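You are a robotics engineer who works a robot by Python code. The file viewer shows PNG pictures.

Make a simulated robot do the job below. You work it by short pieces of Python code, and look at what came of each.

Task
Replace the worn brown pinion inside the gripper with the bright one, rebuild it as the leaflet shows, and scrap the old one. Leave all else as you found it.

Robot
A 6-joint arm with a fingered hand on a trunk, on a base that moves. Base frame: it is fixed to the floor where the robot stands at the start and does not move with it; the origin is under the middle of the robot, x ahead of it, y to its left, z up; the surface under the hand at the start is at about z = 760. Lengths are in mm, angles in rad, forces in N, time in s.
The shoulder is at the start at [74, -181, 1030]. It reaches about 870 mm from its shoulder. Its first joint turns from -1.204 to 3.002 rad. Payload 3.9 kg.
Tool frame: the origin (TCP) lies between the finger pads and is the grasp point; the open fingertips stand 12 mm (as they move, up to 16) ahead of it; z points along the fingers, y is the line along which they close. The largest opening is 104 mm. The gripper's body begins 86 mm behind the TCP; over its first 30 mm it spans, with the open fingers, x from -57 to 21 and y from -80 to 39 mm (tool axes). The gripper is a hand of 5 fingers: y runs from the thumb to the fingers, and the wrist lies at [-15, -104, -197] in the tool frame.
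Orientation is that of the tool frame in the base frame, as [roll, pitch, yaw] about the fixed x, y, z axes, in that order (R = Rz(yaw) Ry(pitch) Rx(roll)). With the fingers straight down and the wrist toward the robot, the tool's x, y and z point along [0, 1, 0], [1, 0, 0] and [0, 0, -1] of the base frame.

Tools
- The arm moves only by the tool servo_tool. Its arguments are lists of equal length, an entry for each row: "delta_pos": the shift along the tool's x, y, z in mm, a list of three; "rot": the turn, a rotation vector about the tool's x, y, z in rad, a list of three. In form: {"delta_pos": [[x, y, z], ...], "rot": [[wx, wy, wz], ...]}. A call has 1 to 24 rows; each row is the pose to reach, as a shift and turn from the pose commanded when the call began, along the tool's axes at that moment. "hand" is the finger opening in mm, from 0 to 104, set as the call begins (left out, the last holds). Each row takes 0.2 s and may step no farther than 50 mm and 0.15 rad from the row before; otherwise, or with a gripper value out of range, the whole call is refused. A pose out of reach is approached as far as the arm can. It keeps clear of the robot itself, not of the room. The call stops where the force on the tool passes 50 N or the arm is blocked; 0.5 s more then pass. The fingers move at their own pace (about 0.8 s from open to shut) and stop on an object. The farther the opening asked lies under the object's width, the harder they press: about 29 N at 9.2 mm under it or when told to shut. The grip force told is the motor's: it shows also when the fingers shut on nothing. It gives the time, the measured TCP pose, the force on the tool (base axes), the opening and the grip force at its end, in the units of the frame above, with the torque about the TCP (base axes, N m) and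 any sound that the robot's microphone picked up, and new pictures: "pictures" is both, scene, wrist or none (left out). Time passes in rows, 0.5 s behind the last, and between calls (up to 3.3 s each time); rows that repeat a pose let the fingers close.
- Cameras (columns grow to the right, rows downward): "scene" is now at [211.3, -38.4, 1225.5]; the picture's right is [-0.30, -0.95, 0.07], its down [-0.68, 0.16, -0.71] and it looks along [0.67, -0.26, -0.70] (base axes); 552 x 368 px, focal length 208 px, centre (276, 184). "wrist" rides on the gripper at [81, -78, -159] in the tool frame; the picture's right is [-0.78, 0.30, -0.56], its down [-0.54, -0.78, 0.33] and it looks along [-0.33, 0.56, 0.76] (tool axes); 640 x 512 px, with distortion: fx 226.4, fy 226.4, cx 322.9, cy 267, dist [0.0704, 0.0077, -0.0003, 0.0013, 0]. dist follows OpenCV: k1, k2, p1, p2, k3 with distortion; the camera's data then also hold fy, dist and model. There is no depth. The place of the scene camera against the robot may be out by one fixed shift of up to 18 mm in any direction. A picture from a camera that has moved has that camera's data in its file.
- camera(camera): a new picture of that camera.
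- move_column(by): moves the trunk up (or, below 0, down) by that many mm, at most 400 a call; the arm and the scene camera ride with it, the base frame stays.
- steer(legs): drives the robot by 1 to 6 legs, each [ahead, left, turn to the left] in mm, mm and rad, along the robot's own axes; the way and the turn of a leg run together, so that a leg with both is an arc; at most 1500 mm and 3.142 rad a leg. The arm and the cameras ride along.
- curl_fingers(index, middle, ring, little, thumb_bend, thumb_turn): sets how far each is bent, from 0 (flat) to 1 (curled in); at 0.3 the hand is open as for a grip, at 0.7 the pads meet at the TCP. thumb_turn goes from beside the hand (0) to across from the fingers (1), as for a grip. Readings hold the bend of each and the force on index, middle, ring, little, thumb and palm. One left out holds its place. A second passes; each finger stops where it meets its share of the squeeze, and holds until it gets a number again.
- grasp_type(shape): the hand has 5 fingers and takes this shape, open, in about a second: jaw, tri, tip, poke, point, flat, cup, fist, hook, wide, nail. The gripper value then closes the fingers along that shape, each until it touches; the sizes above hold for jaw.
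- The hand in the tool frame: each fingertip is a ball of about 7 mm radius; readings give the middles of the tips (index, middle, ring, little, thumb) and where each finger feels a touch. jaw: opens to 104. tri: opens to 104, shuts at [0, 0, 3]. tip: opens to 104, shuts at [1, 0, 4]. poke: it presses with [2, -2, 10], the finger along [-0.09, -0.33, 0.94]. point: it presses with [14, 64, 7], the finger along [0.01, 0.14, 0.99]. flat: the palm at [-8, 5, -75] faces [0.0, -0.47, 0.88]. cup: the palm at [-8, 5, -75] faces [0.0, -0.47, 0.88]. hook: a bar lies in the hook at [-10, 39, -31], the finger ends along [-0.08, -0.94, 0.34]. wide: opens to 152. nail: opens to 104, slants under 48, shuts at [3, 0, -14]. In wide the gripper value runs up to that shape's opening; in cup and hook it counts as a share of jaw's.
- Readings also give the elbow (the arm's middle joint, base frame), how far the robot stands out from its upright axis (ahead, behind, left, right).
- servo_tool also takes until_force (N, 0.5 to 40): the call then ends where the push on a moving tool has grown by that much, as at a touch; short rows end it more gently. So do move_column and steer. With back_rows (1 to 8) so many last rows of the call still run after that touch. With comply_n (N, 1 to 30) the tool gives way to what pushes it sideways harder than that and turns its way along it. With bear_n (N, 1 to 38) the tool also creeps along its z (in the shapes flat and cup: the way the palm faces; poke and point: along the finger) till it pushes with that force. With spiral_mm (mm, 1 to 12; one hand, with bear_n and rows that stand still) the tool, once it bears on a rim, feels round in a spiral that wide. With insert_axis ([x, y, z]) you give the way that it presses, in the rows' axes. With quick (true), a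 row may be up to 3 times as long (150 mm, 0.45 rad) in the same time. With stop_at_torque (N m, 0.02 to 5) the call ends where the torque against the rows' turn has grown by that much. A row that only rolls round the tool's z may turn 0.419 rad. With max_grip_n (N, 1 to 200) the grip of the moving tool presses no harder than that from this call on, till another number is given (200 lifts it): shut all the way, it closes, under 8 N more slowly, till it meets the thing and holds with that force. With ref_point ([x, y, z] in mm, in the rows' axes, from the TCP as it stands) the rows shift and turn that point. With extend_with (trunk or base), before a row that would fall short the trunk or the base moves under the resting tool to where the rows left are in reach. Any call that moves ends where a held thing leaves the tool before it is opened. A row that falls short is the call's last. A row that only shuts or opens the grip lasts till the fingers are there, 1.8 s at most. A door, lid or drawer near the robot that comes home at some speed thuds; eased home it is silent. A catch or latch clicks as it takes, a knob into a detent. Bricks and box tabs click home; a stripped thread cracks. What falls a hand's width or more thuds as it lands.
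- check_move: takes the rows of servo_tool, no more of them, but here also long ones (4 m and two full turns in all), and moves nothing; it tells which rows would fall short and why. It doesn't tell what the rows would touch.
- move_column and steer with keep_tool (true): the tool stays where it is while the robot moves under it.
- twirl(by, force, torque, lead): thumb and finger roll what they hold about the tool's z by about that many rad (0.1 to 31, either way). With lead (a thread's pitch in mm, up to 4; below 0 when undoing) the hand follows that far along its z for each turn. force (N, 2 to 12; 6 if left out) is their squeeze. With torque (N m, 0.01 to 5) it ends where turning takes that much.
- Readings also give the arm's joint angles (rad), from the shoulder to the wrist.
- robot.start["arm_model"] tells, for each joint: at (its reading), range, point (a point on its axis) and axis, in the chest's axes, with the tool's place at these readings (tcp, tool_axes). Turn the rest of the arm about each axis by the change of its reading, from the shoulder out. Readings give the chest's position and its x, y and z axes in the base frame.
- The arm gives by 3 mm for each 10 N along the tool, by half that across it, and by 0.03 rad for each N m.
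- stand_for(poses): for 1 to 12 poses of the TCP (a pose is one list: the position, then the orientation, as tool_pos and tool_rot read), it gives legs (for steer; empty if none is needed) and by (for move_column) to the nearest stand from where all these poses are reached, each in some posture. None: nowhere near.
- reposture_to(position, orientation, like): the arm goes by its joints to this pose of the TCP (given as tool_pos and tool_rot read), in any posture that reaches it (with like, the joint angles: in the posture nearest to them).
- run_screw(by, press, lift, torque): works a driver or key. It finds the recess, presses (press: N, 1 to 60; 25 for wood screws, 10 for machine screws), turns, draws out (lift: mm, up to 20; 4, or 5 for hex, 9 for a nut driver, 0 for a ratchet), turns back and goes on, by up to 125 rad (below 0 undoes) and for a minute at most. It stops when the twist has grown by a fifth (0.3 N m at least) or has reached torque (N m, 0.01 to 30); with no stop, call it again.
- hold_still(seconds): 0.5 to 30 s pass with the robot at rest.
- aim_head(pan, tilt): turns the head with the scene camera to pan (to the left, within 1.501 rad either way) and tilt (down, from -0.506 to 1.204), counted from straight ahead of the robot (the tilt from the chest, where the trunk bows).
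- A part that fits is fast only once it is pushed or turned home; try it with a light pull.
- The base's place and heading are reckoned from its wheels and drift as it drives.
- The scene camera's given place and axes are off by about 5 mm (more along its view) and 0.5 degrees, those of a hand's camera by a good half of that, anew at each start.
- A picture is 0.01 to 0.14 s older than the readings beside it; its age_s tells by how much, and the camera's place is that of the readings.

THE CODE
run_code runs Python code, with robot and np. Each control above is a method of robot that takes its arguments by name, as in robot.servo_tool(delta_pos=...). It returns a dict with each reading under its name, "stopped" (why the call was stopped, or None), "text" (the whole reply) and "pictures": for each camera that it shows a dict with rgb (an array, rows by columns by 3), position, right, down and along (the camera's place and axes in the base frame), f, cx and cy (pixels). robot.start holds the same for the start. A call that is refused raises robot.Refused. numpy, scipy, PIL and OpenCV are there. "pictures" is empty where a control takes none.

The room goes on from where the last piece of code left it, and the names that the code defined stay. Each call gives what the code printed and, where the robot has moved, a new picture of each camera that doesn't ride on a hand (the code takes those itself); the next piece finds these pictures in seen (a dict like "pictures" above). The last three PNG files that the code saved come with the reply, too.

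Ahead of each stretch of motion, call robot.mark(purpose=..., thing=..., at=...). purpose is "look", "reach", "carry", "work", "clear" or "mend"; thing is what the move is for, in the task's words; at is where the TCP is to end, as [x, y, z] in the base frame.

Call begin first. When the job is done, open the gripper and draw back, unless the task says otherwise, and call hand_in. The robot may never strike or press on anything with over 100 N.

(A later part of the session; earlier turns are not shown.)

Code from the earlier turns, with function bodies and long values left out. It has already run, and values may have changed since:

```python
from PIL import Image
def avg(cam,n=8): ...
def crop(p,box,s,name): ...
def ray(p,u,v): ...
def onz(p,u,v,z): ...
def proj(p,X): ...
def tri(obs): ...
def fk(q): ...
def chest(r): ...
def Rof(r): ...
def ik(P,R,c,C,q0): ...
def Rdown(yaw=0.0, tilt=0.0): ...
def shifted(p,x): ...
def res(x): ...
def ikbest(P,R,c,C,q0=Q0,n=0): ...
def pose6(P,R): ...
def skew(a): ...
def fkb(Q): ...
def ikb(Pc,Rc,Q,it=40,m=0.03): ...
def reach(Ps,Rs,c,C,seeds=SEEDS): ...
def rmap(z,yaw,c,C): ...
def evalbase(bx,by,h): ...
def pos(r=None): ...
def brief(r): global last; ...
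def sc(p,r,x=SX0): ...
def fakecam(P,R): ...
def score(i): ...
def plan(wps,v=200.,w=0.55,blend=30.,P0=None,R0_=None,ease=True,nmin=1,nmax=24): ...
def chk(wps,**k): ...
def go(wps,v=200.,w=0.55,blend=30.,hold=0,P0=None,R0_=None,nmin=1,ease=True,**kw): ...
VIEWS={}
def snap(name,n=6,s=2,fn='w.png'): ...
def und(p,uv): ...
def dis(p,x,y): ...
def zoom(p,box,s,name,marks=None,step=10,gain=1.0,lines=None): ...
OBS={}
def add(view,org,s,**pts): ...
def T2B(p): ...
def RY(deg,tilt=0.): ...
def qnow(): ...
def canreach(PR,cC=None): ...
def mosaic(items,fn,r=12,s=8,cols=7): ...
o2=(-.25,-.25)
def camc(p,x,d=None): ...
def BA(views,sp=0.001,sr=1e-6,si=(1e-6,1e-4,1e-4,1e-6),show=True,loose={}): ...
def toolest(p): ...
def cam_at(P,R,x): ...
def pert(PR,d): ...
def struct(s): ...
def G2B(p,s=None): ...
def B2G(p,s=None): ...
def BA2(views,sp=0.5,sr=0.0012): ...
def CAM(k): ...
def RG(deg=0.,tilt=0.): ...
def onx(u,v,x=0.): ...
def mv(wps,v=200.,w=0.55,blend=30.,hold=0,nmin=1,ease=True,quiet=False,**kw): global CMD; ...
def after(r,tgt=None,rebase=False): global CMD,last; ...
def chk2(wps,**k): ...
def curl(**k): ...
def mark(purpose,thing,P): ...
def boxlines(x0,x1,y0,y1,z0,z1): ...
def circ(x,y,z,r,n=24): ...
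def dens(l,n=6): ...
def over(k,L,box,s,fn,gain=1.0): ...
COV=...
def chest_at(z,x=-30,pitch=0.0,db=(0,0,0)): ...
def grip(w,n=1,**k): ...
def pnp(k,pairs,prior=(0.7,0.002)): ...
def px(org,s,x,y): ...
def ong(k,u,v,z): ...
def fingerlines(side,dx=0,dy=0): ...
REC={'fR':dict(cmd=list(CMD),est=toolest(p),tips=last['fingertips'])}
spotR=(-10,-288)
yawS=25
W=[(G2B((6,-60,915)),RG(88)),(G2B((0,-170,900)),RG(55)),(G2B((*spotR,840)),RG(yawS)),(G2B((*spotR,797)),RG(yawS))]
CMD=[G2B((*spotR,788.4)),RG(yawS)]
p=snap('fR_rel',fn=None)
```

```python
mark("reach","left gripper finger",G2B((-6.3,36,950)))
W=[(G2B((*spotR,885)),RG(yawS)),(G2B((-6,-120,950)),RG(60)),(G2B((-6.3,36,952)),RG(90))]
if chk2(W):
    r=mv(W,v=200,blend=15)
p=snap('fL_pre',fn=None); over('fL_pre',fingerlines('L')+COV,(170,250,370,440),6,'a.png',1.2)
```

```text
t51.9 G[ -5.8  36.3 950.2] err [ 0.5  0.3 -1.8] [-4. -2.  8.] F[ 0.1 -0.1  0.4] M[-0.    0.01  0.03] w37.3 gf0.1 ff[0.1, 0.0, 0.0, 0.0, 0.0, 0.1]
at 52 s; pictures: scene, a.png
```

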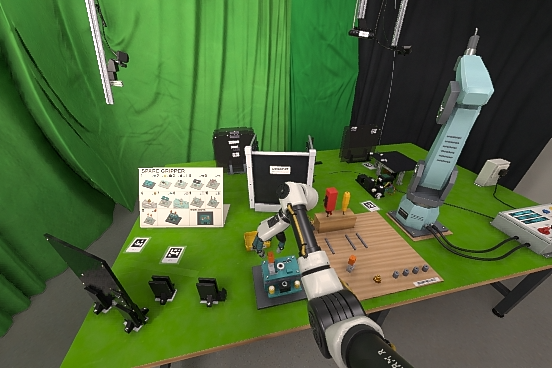

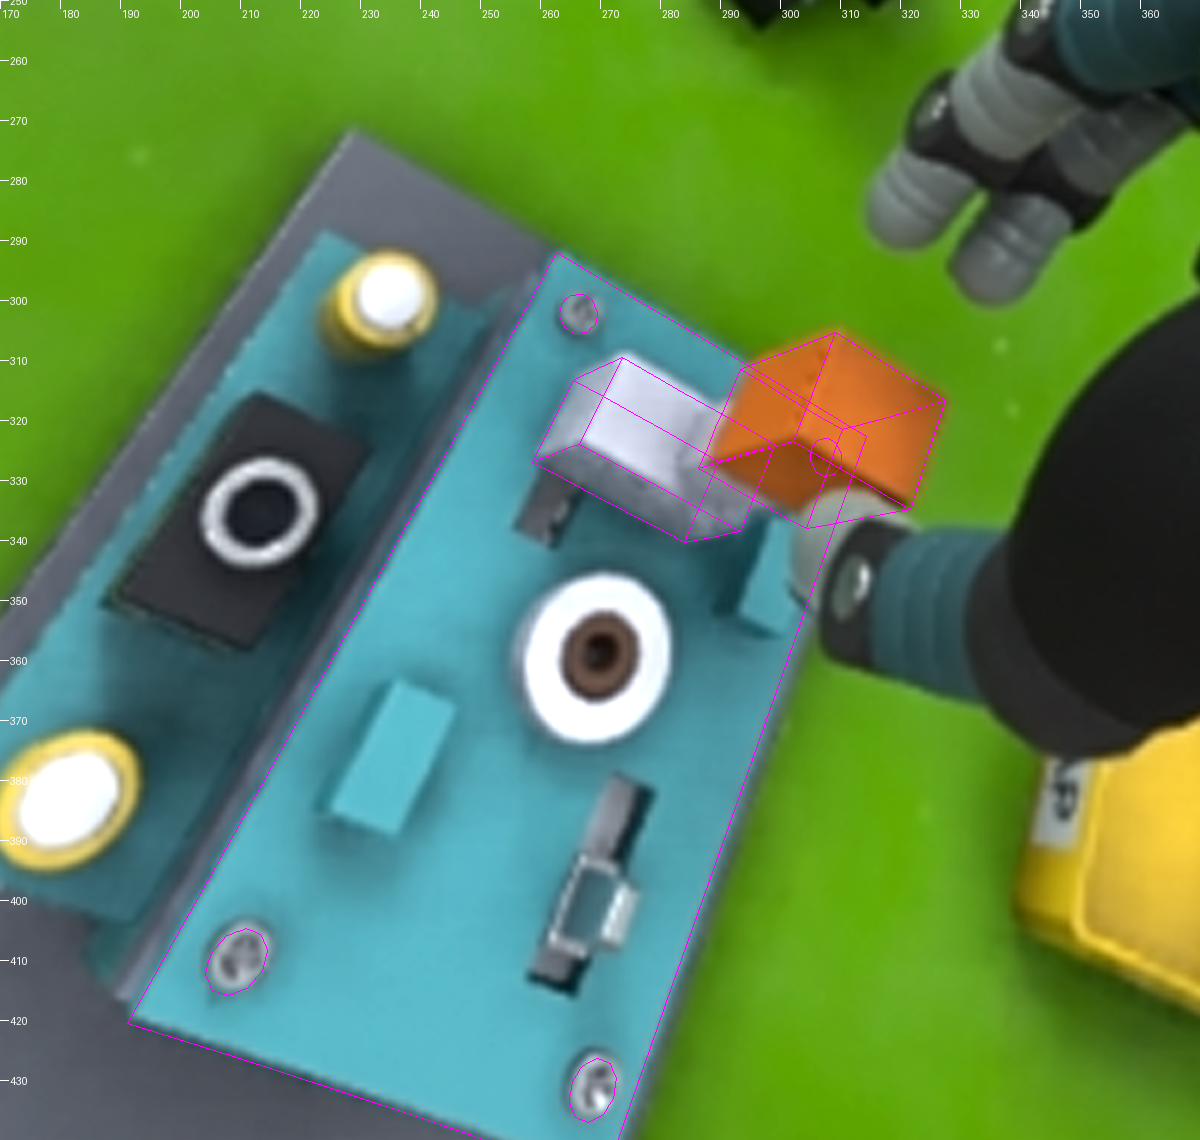

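```python
zoom(VIEWS['fL_pre'],(245,370,295,425),20,'a.png',step=5); zoom(VIEWS['fR_up'],(285,305,325,345),20,'b.png',step=5)
for u,v in [(272.8,378.5),(279,381.5),(266,416),(258,412.7)]: print(ong('fL_pre',u,v,852.5).round(1))
```

```text
[ 15.  -13.3 852.5]
[ 23.1 -13.4 852.5]
[ 23.6 -44.8 852.5]
[ 14.1 -44.7 852.5]
at 52 s; pictures: a.png, b.png
```

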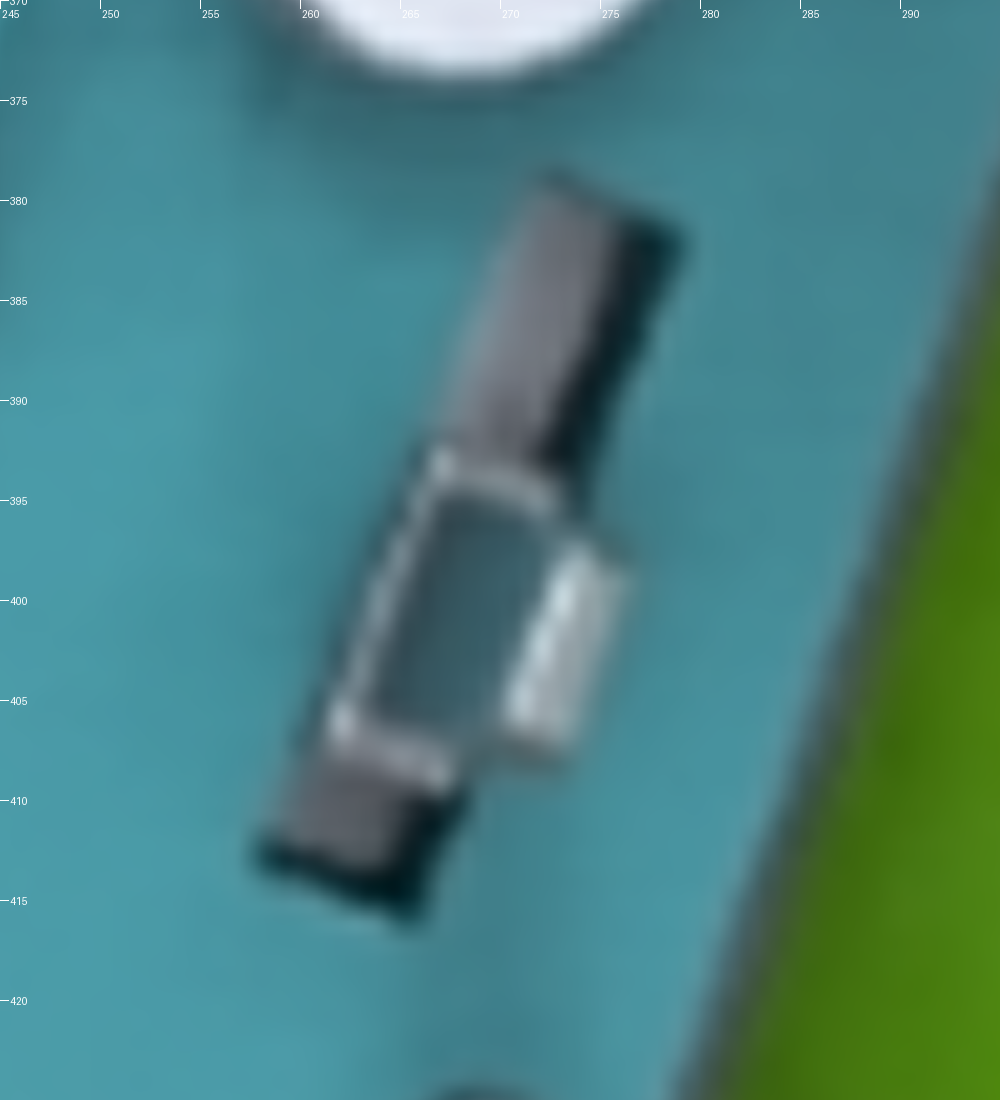

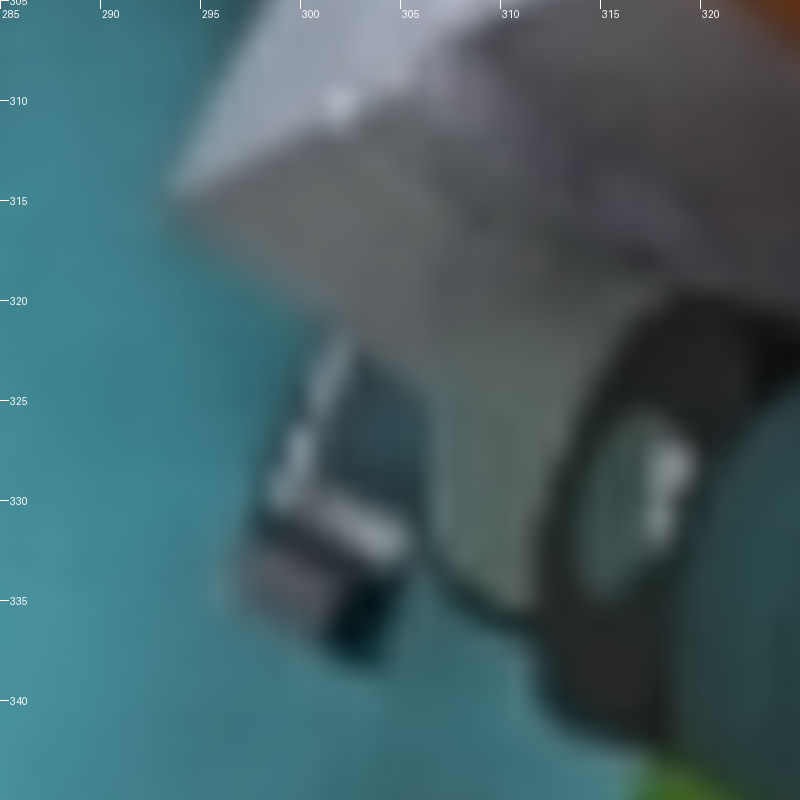

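```python
mark("reach","left gripper finger",G2B((-6,36,877.3)))
r=mv([(G2B((-6,36.2,877.5)),RG(90))],v=80,hand=30)
snap('fL_open',fn=None); over('fL_open',fingerlines('L')+COV,(230,230,400,400),6,'a.png',1.2)
if abs(r['force'][2])<3 and max(r['finger forces'])<1:
    grip(0,max_grip_n=16)
    p=snap('fL_grip',fn=None); over('fL_grip',fingerlines('L')+COV,(230,230,400,400),6,'b.png',1.2)
    REC['fL']=dict(cmd=list(CMD),est=toolest(p),tips=last['fingertips'])
```

```text
t53.5 G[ -4.6  37.3 876.1] err [ 1.4  1.1 -1.4] [-4. -2.  6.] F[ 0.7 -0.3  0.1] M[-0.01 -0.    0.01] w31.1 gf0.1 ff[0.0, 0.1, 0.0, 0.1, 0.0, 0.1]
t54.9 G[ -4.7  36.9 876.2] err [ 1.3  0.7 -1.3] [-4. -2.  6.] F[-0.5 -0.2  0.4] M[-0.    0.01  0.03] w14.2 gf16.5 ff[4.2, 5.8, 0.1, 0.0, 10.2, 0.0]
   extra: {'mean force': [0.17, 0.17, 0.23], 'touch': [[9.4, 7.7, 4.4], [-7.9, 7.0, 4.2], None, None, [0.2, -9.1, 2.8]]}
   tips [9.4, 13.2, 3.9] [-7.6, 12.4, 4.6] [0.9, -15.9, 3.7]
at 55 s; pictures: scene, a.png, b.png
```

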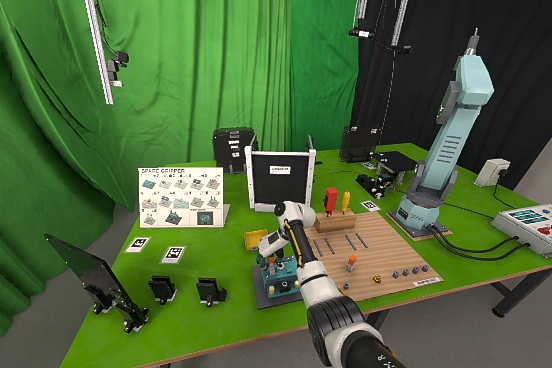

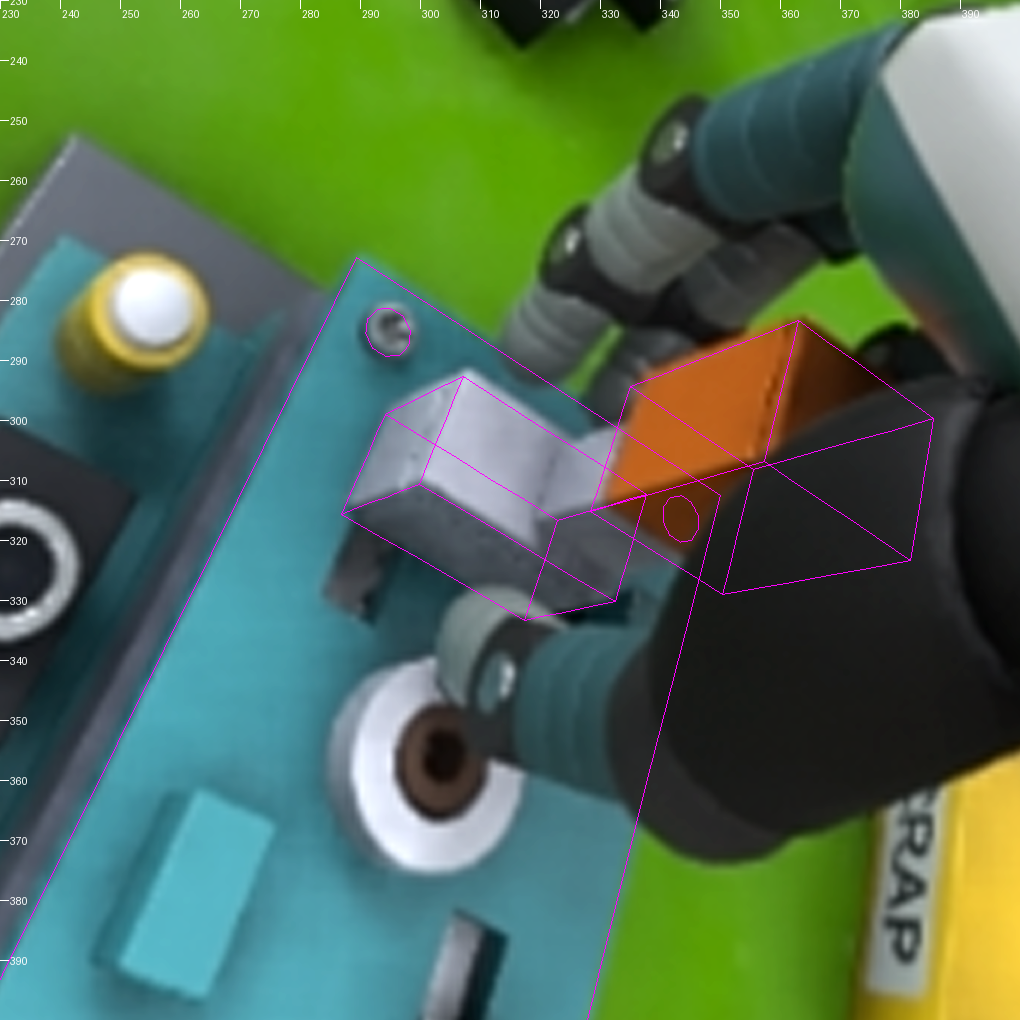

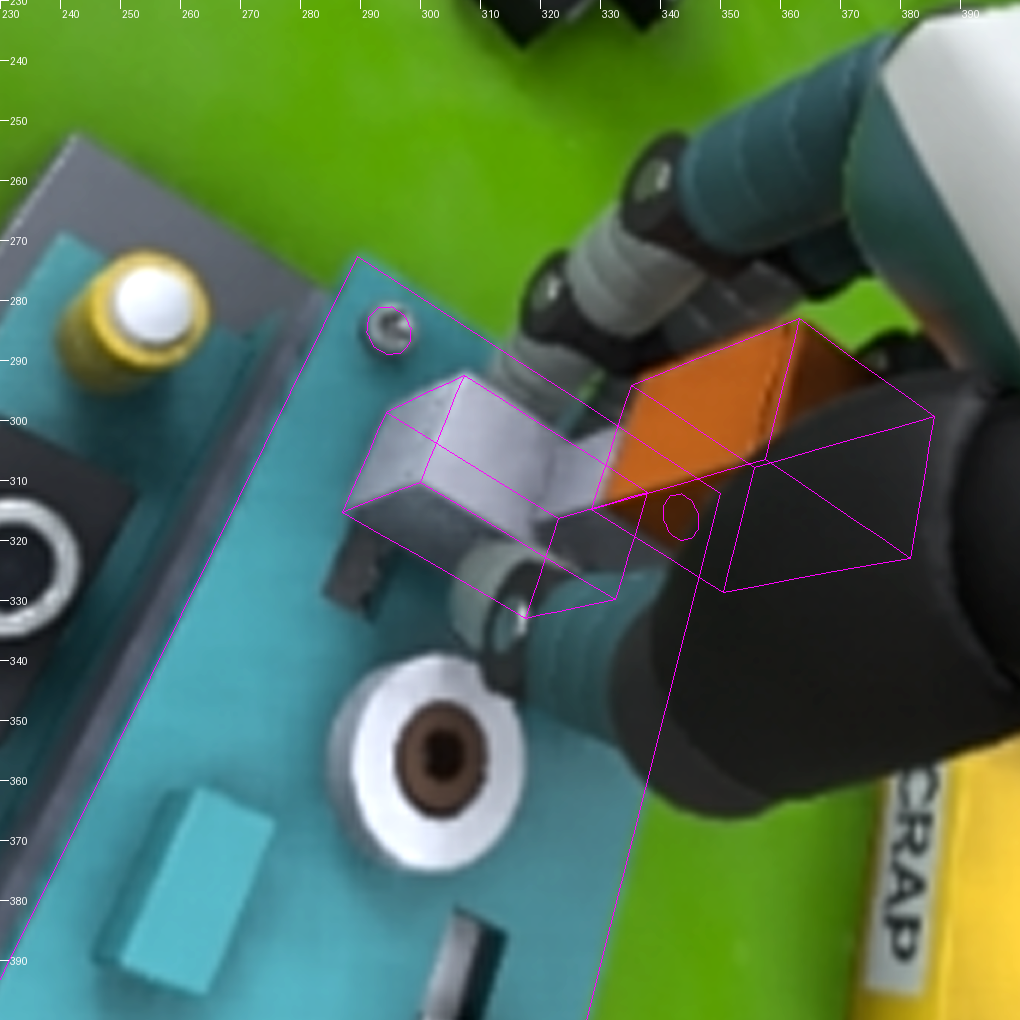

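```python
mark("work","left gripper finger",G2B((-6,36.2,904)))
r=mv([(G2B((-6,36.2,904)),RG(90))],v=20,until_force=30); print(r['fingertips'])
p=snap('fL_up',fn=None); over('fL_up',COV,(210,230,390,420),6,'b.png',1.2)
```

```text
t56.9 G[ -4.9  35.3 903. ] err [ 1.1 -0.9 -1. ] [-4. -2.  6.] F[-0.3  0.5  0.2] M[-0.02  0.02  0.02] w12.4 gf16.0 ff[6.4, 7.9, 0.0, 0.0, 14.3, 0.0]
   extra: {'touch': [[7.9, 7.9, 3.7], [-8.3, 7.0, 3.9], None, None, [0.3, -10.1, 2.4]], 'heard': 'pop'}
[[7.7, 13.1, 4.1], [-9.2, 12.1, 3.6], [-24.4, -4.8, -64.9], [-36.8, -6.0, -70.5], [0.3, -15.2, 3.0]]
at 57 s; pictures: scene, b.png
```

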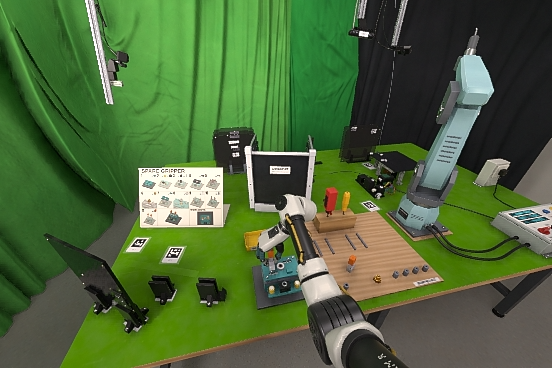

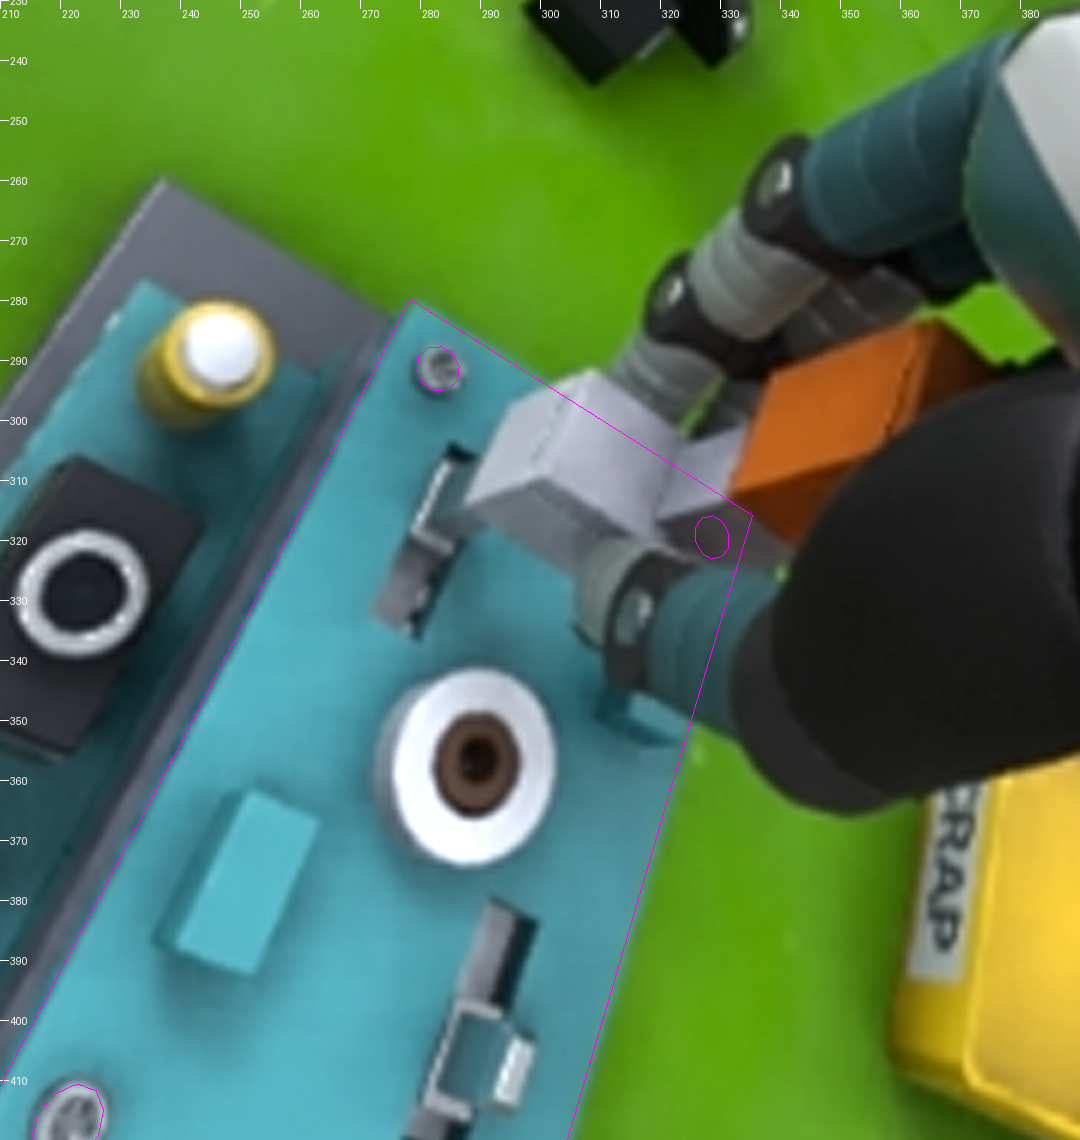

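```python
spotL=(-10,-195)
mark("carry","left gripper finger",G2B((*spotL,789)))
W=[(G2B((-6,10,914)),RG(88)),(G2B((-8,-110,905)),RG(55)),(G2B((*spotL,845)),RG(yawS)),(G2B((*spotL,797)),RG(yawS))]
if chk2(W):
    r=mv(W,v=170,max_grip_n=8); print(r['fingertips'])
    p=snap('t2',fn='a.png')
    r=mv([(G2B((*spotL,783)),RG(yawS))],v=15,until_force=2.5); print(r['fingertips'])
    p=snap('fL_set',fn=None); zoom(p,(220,230,400,400),6,'b.png',gain=1.3)
```

```text
t60.2 G[  -7.5 -194.   796.1] err [ 2.5  1.  -0.9] [-8. -7.  2.] F[-0.1 -0.8  0.3] M[-0.03 -0.01 -0.03] w12.7 gf8.0 ff[3.2, 4.9, 0.0, 0.0, 7.9, 0.0]
   extra: {'touch': [[8.8, 8.9, 4.1], [-9.0, 6.9, 4.3], None, None, [-0.7, -10.7, 2.2]]}
[[8.9, 13.0, 4.0], [-9.2, 12.1, 3.6], [-24.4, -4.8, -64.9], [-36.8, -6.0, -70.5], [-0.5, -16.5, 2.9]]
t61.7 G[  -7.7 -195.   789.4] err [2.3 0.  6.4] [-8. -7.  4.] F[ 0.3 -0.3  0.2] M[-0.01 -0.    0.03] w12.9 gf8.1 ff[3.3, 4.8, 0.0, 0.0, 8.1, 0.1]  STOPPED: stopped in row 5: the force on the tool changed by as much as was asked; the commanded pose now lies on the row's line, as far along as the tool got
   extra: {'touch': [[8.7, 7.9, 4.2], [-8.2, 7.4, 3.9], None, None, [-0.3, -10.6, 2.8]], 'stopped in row 5': "the force on the tool changed by as much as was asked; the commanded pose now lies on the row's line, as far along as the tool got"}
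[[8.9, 13.0, 4.0], [-9.2, 12.1, 3.6], [-24.4, -4.8, -64.9], [-36.8, -6.0, -70.5], [-0.5, -16.5, 2.9]]
at 62 s; pictures: scene, a.png, b.png
```

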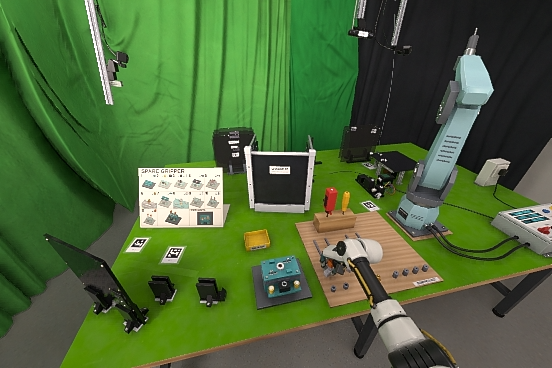

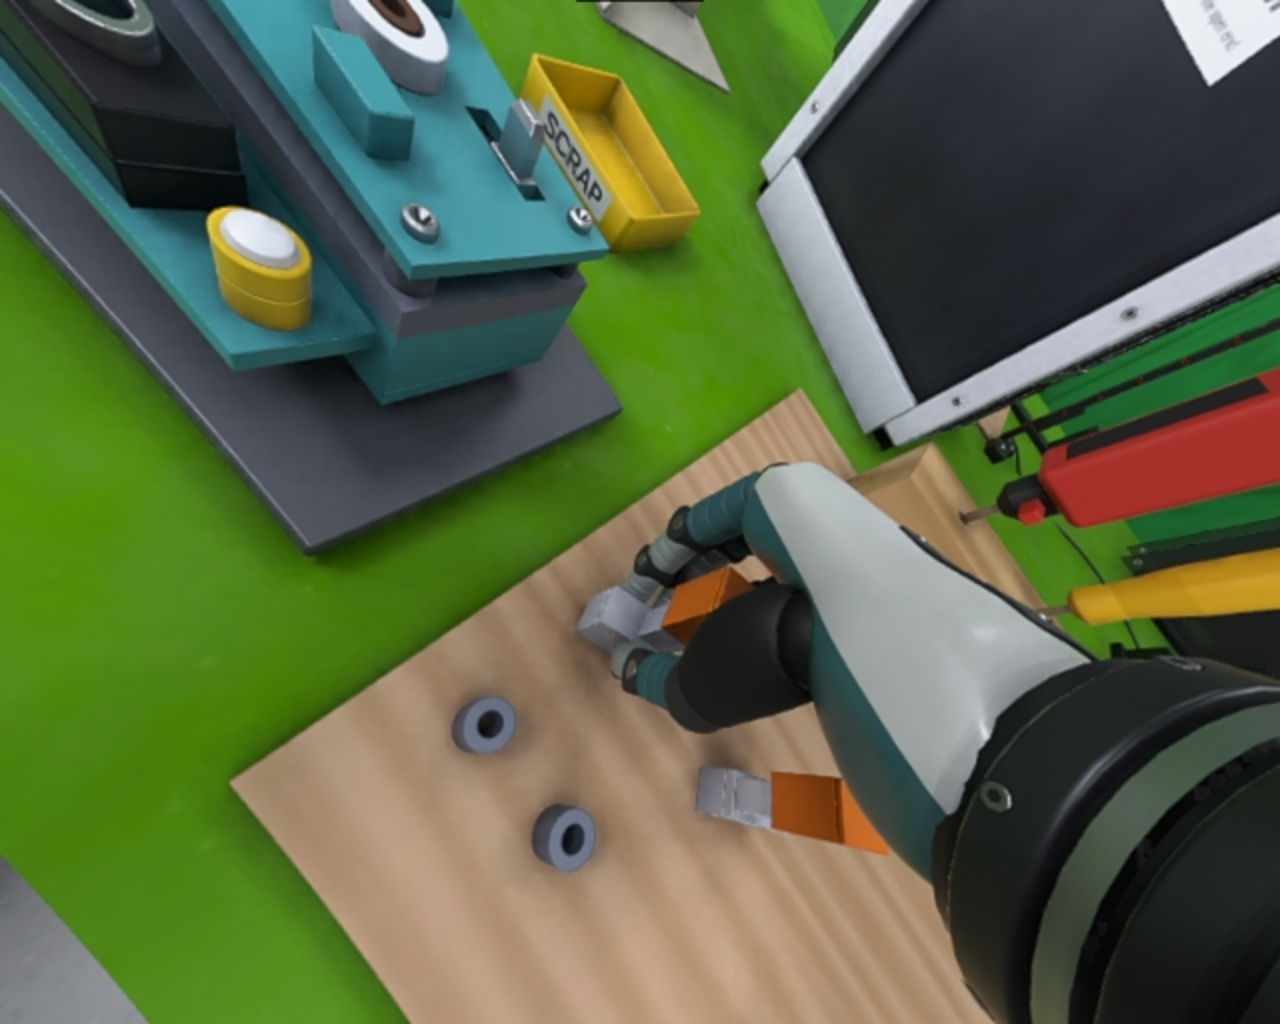

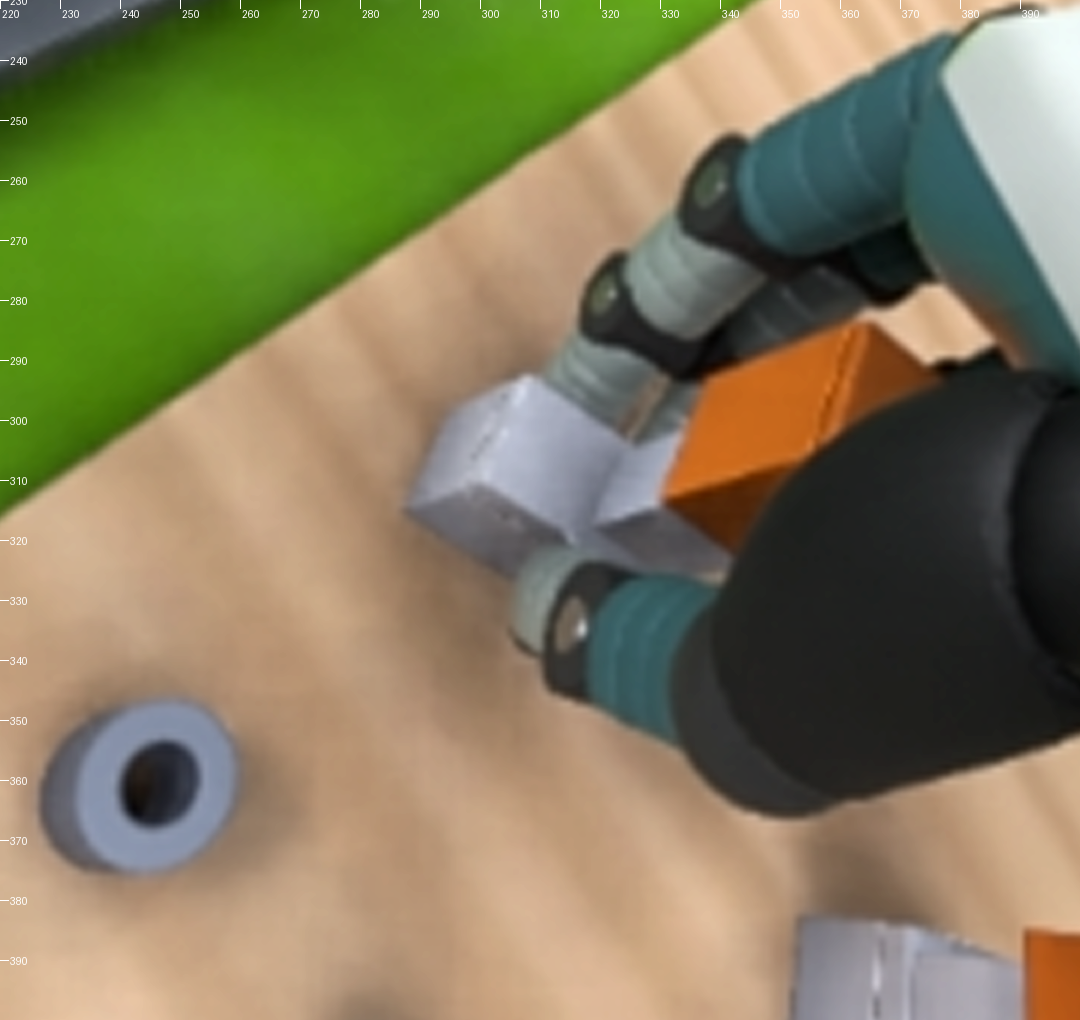

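```python
CMD=[G2B((*spotL,789.6)),RG(yawS)]
mark("clear","left gripper finger",G2B((*spotL,870)))
grip(36)
p=snap('fL_rel',fn=None); REC['fL']['set']=dict(cmd=list(CMD),est=toolest(p))
zoom(VIEWS['fL_rel'],(460,160,640,320),7,'a.png',gain=1.3); zoom(VIEWS['fR_rel'],(420,60,640,280),6,'b.png',gain=1.3); zoom(VIEWS['t2'],(170,0,320,150),8,'c.png')
```

```text
t63.3 G[  -7.9 -194.   790.3] err [2.1 1.  0.7] [-8. -7.  4.] F[ 0.6  0.  -0.7] M[ 0.01  0.   -0.04] w35.7 gf0.1 ff[0.1, 0.0, 0.0, 0.1, 0.0, 0.1]
   extra: {'mean force': [-0.15, -0.03, 0.27]}
   tips [8.5, 24.9, 4.0] [-8.6, 25.1, 4.4] [0.2, -26.0, 2.6]
at 63 s; pictures: scene, a.png, b.png, c.png
```

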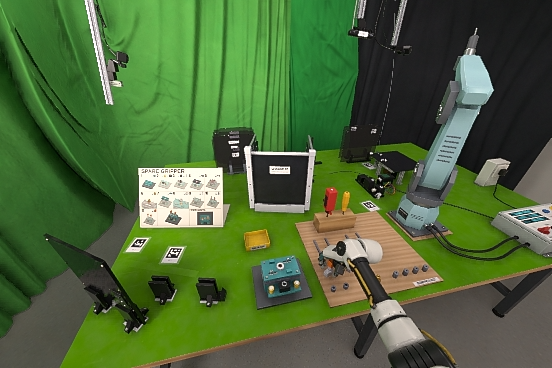

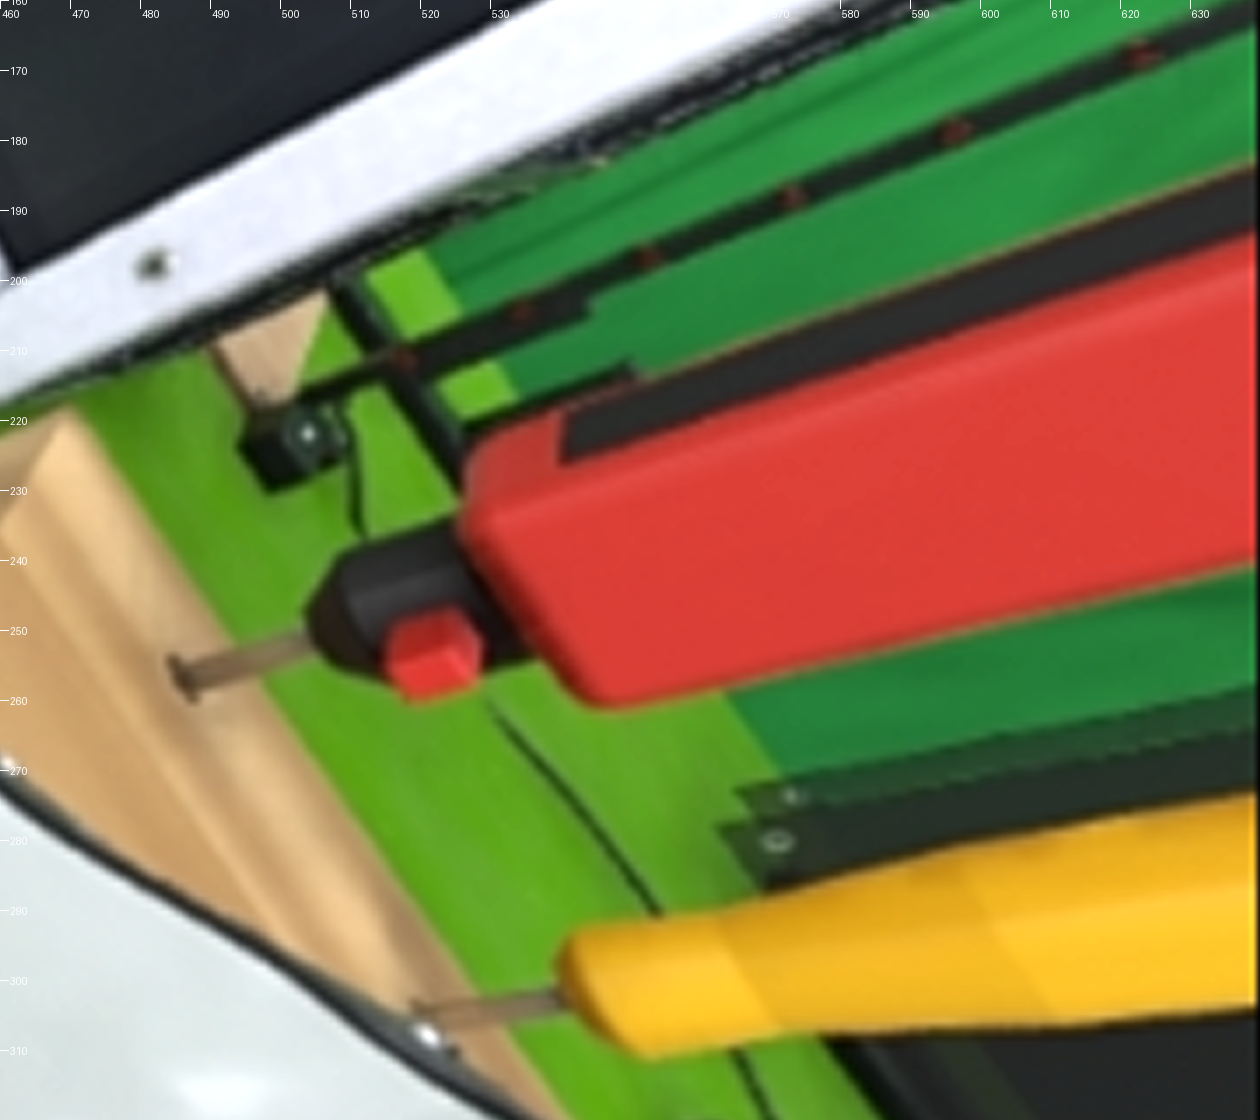

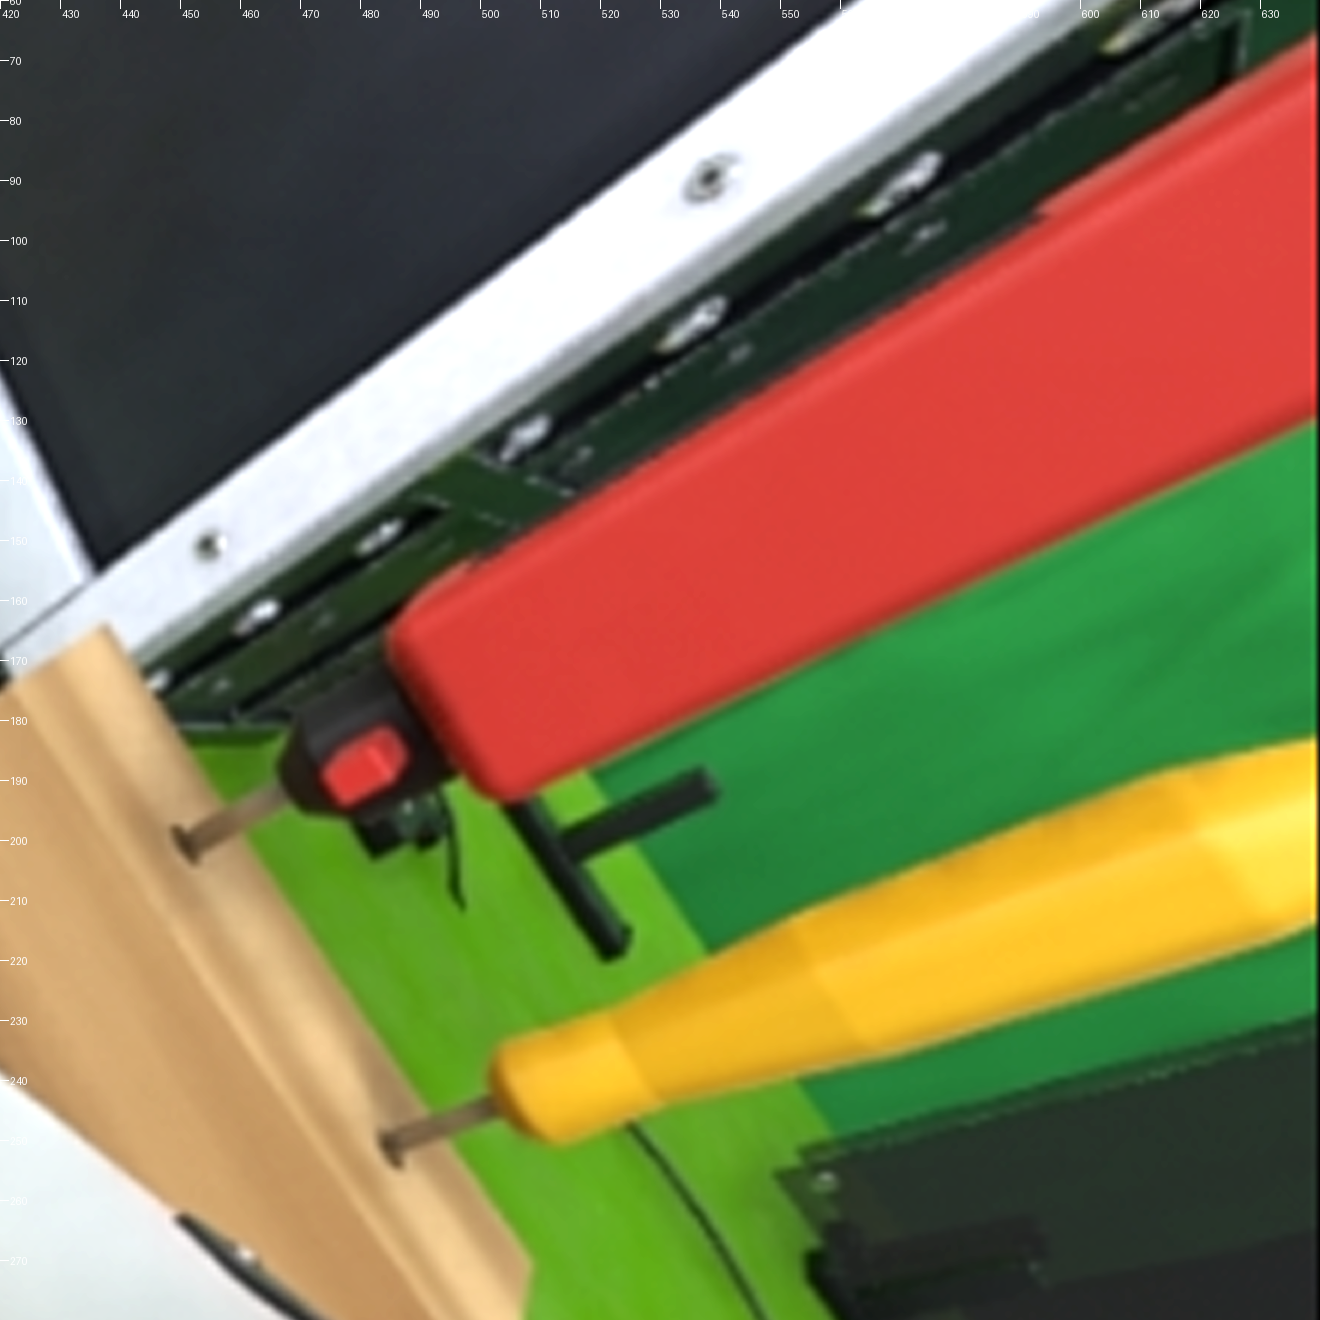

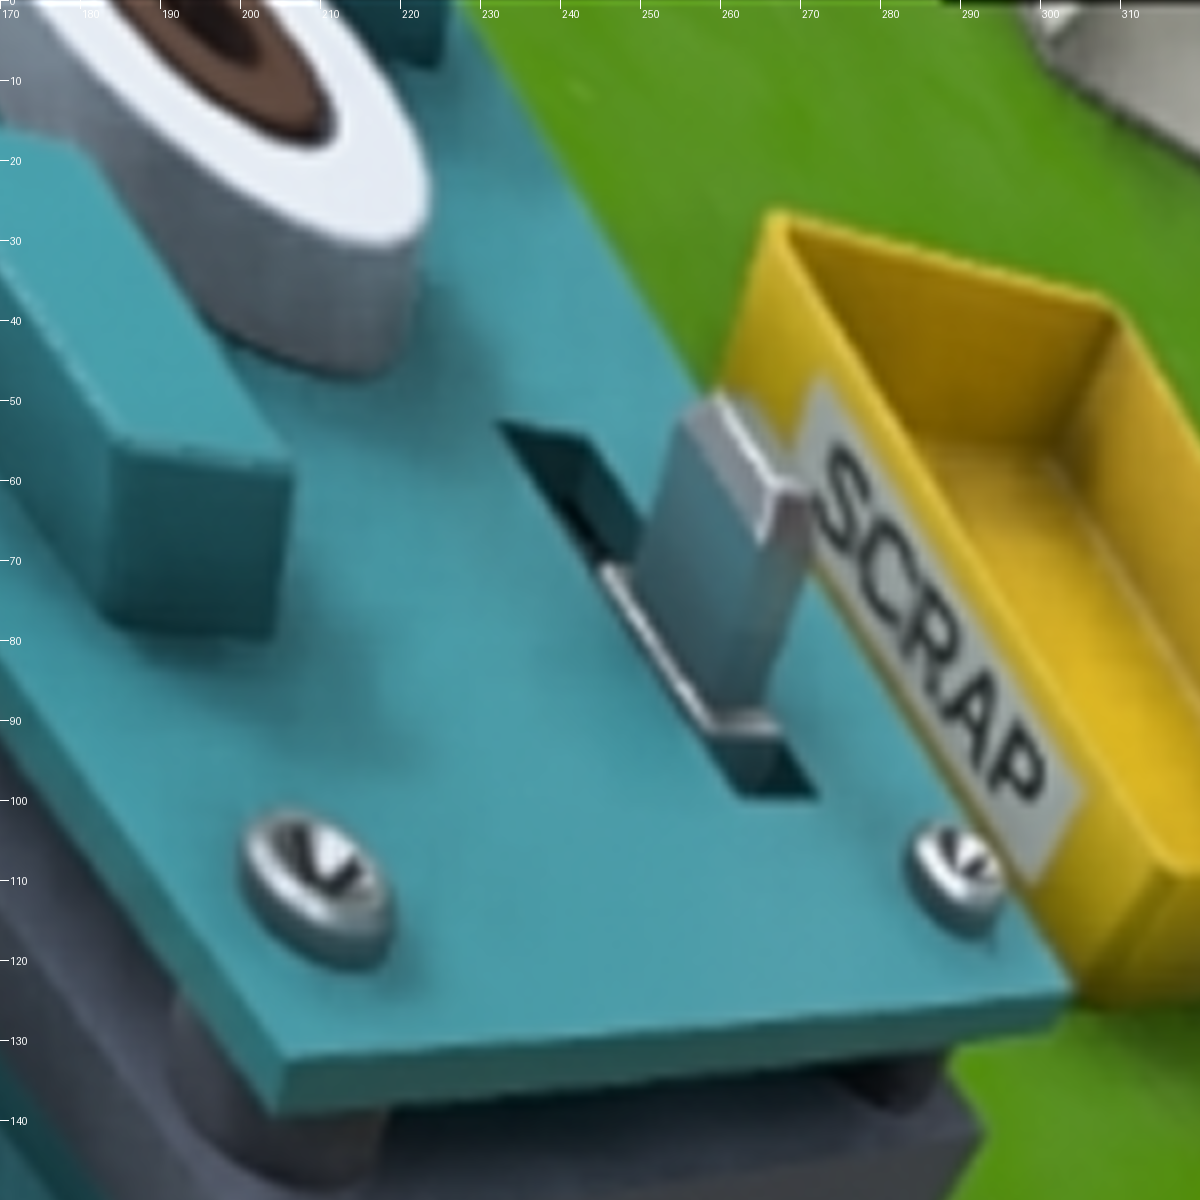

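```python
add('fL_rel',(460,160),7,dhole=(183,677),dbar=(440,675),dnose=(316,643),yhole=(420,1015))
add('fR_rel',(420,60),6,dhole=(186,843),dbar=(362,783),dnose=(287,795),yhole=(392,1146))
add('W1',(320,110),9,dhole=(165,857),dbar=(235,848),drvtop=(848,254),yhole=(446,1118))
add('g2',o2,2,dhole=(828,993)); add('g1',o2,2,dhole=(641,672))
for n in('dhole','dbar','dnose','drvtop','yhole'):
    X,e=tri([(CAM(k),*uv) for k,uv in OBS[n].items()]); print(n,B2G(X).round(1),dict(zip(OBS[n],e)))
def redmask(im):
    a=im.astype(float); return (a[...,0]>1.9*a[...,1])&(a[...,0]>1.9*a[...,2])&(a[...,0]>70)&(np.abs(a[...,1]-a[...,2])<18)
DR=dict(x=238.4,y=-293.1,a=16.,b=21.,z0=865.,z1=993.7)
def drvlines(D): return boxlines(D['x']-D['a'],D['x']+D['a'],D['y']-D['b'],D['y']+D['b'],D['z0'],D['z1'])+[[(D['x'],D['y'],780),(D['x'],D['y'],D['z1'])]]
ims=[]
for k,box,s in(('W1',(325,115,445,225),6),('fR_rel',(440,40,640,220),3.6),('g3',(420,220,520,300),7),('W2',(285,180,365,255),9)):
    cm=CAM(k); ims.append(zoom(cm,box,s,None,lines=[proj(cm,G2B(dens(l))) for l in drvlines(DR)],gain=1.2))
out=Image.new('RGB',(1440,1340))
for i,im in enumerate(ims): out.paste(im,((i%2)*720,(i//2)*665))
out.save('a.png')
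```

```text
dhole [ 240.3 -292.2  837.8] {'fL_rel': 1.14, 'fR_rel': 0.98, 'W1': 0.51, 'g2': 0.49, 'g1': 1.76}
dbar [ 207.2 -292.6  876.9] {'fL_rel': 2.01, 'fR_rel': 1.05, 'W1': 1.02}
dnose [ 242.7 -293.5  857.3] {'fL_rel': 0.68, 'fR_rel': 0.68}
drvtop [ 238.5 -293.3  993.9] {'W1': 0.35, 'W2': 0.34, 'g3': 0.22}
yhole [ 244.1 -377.1  836.5] {'fL_rel': 0.81, 'fR_rel': 1.14, 'W1': 0.65}
at 63 s; pictures: a.png
```

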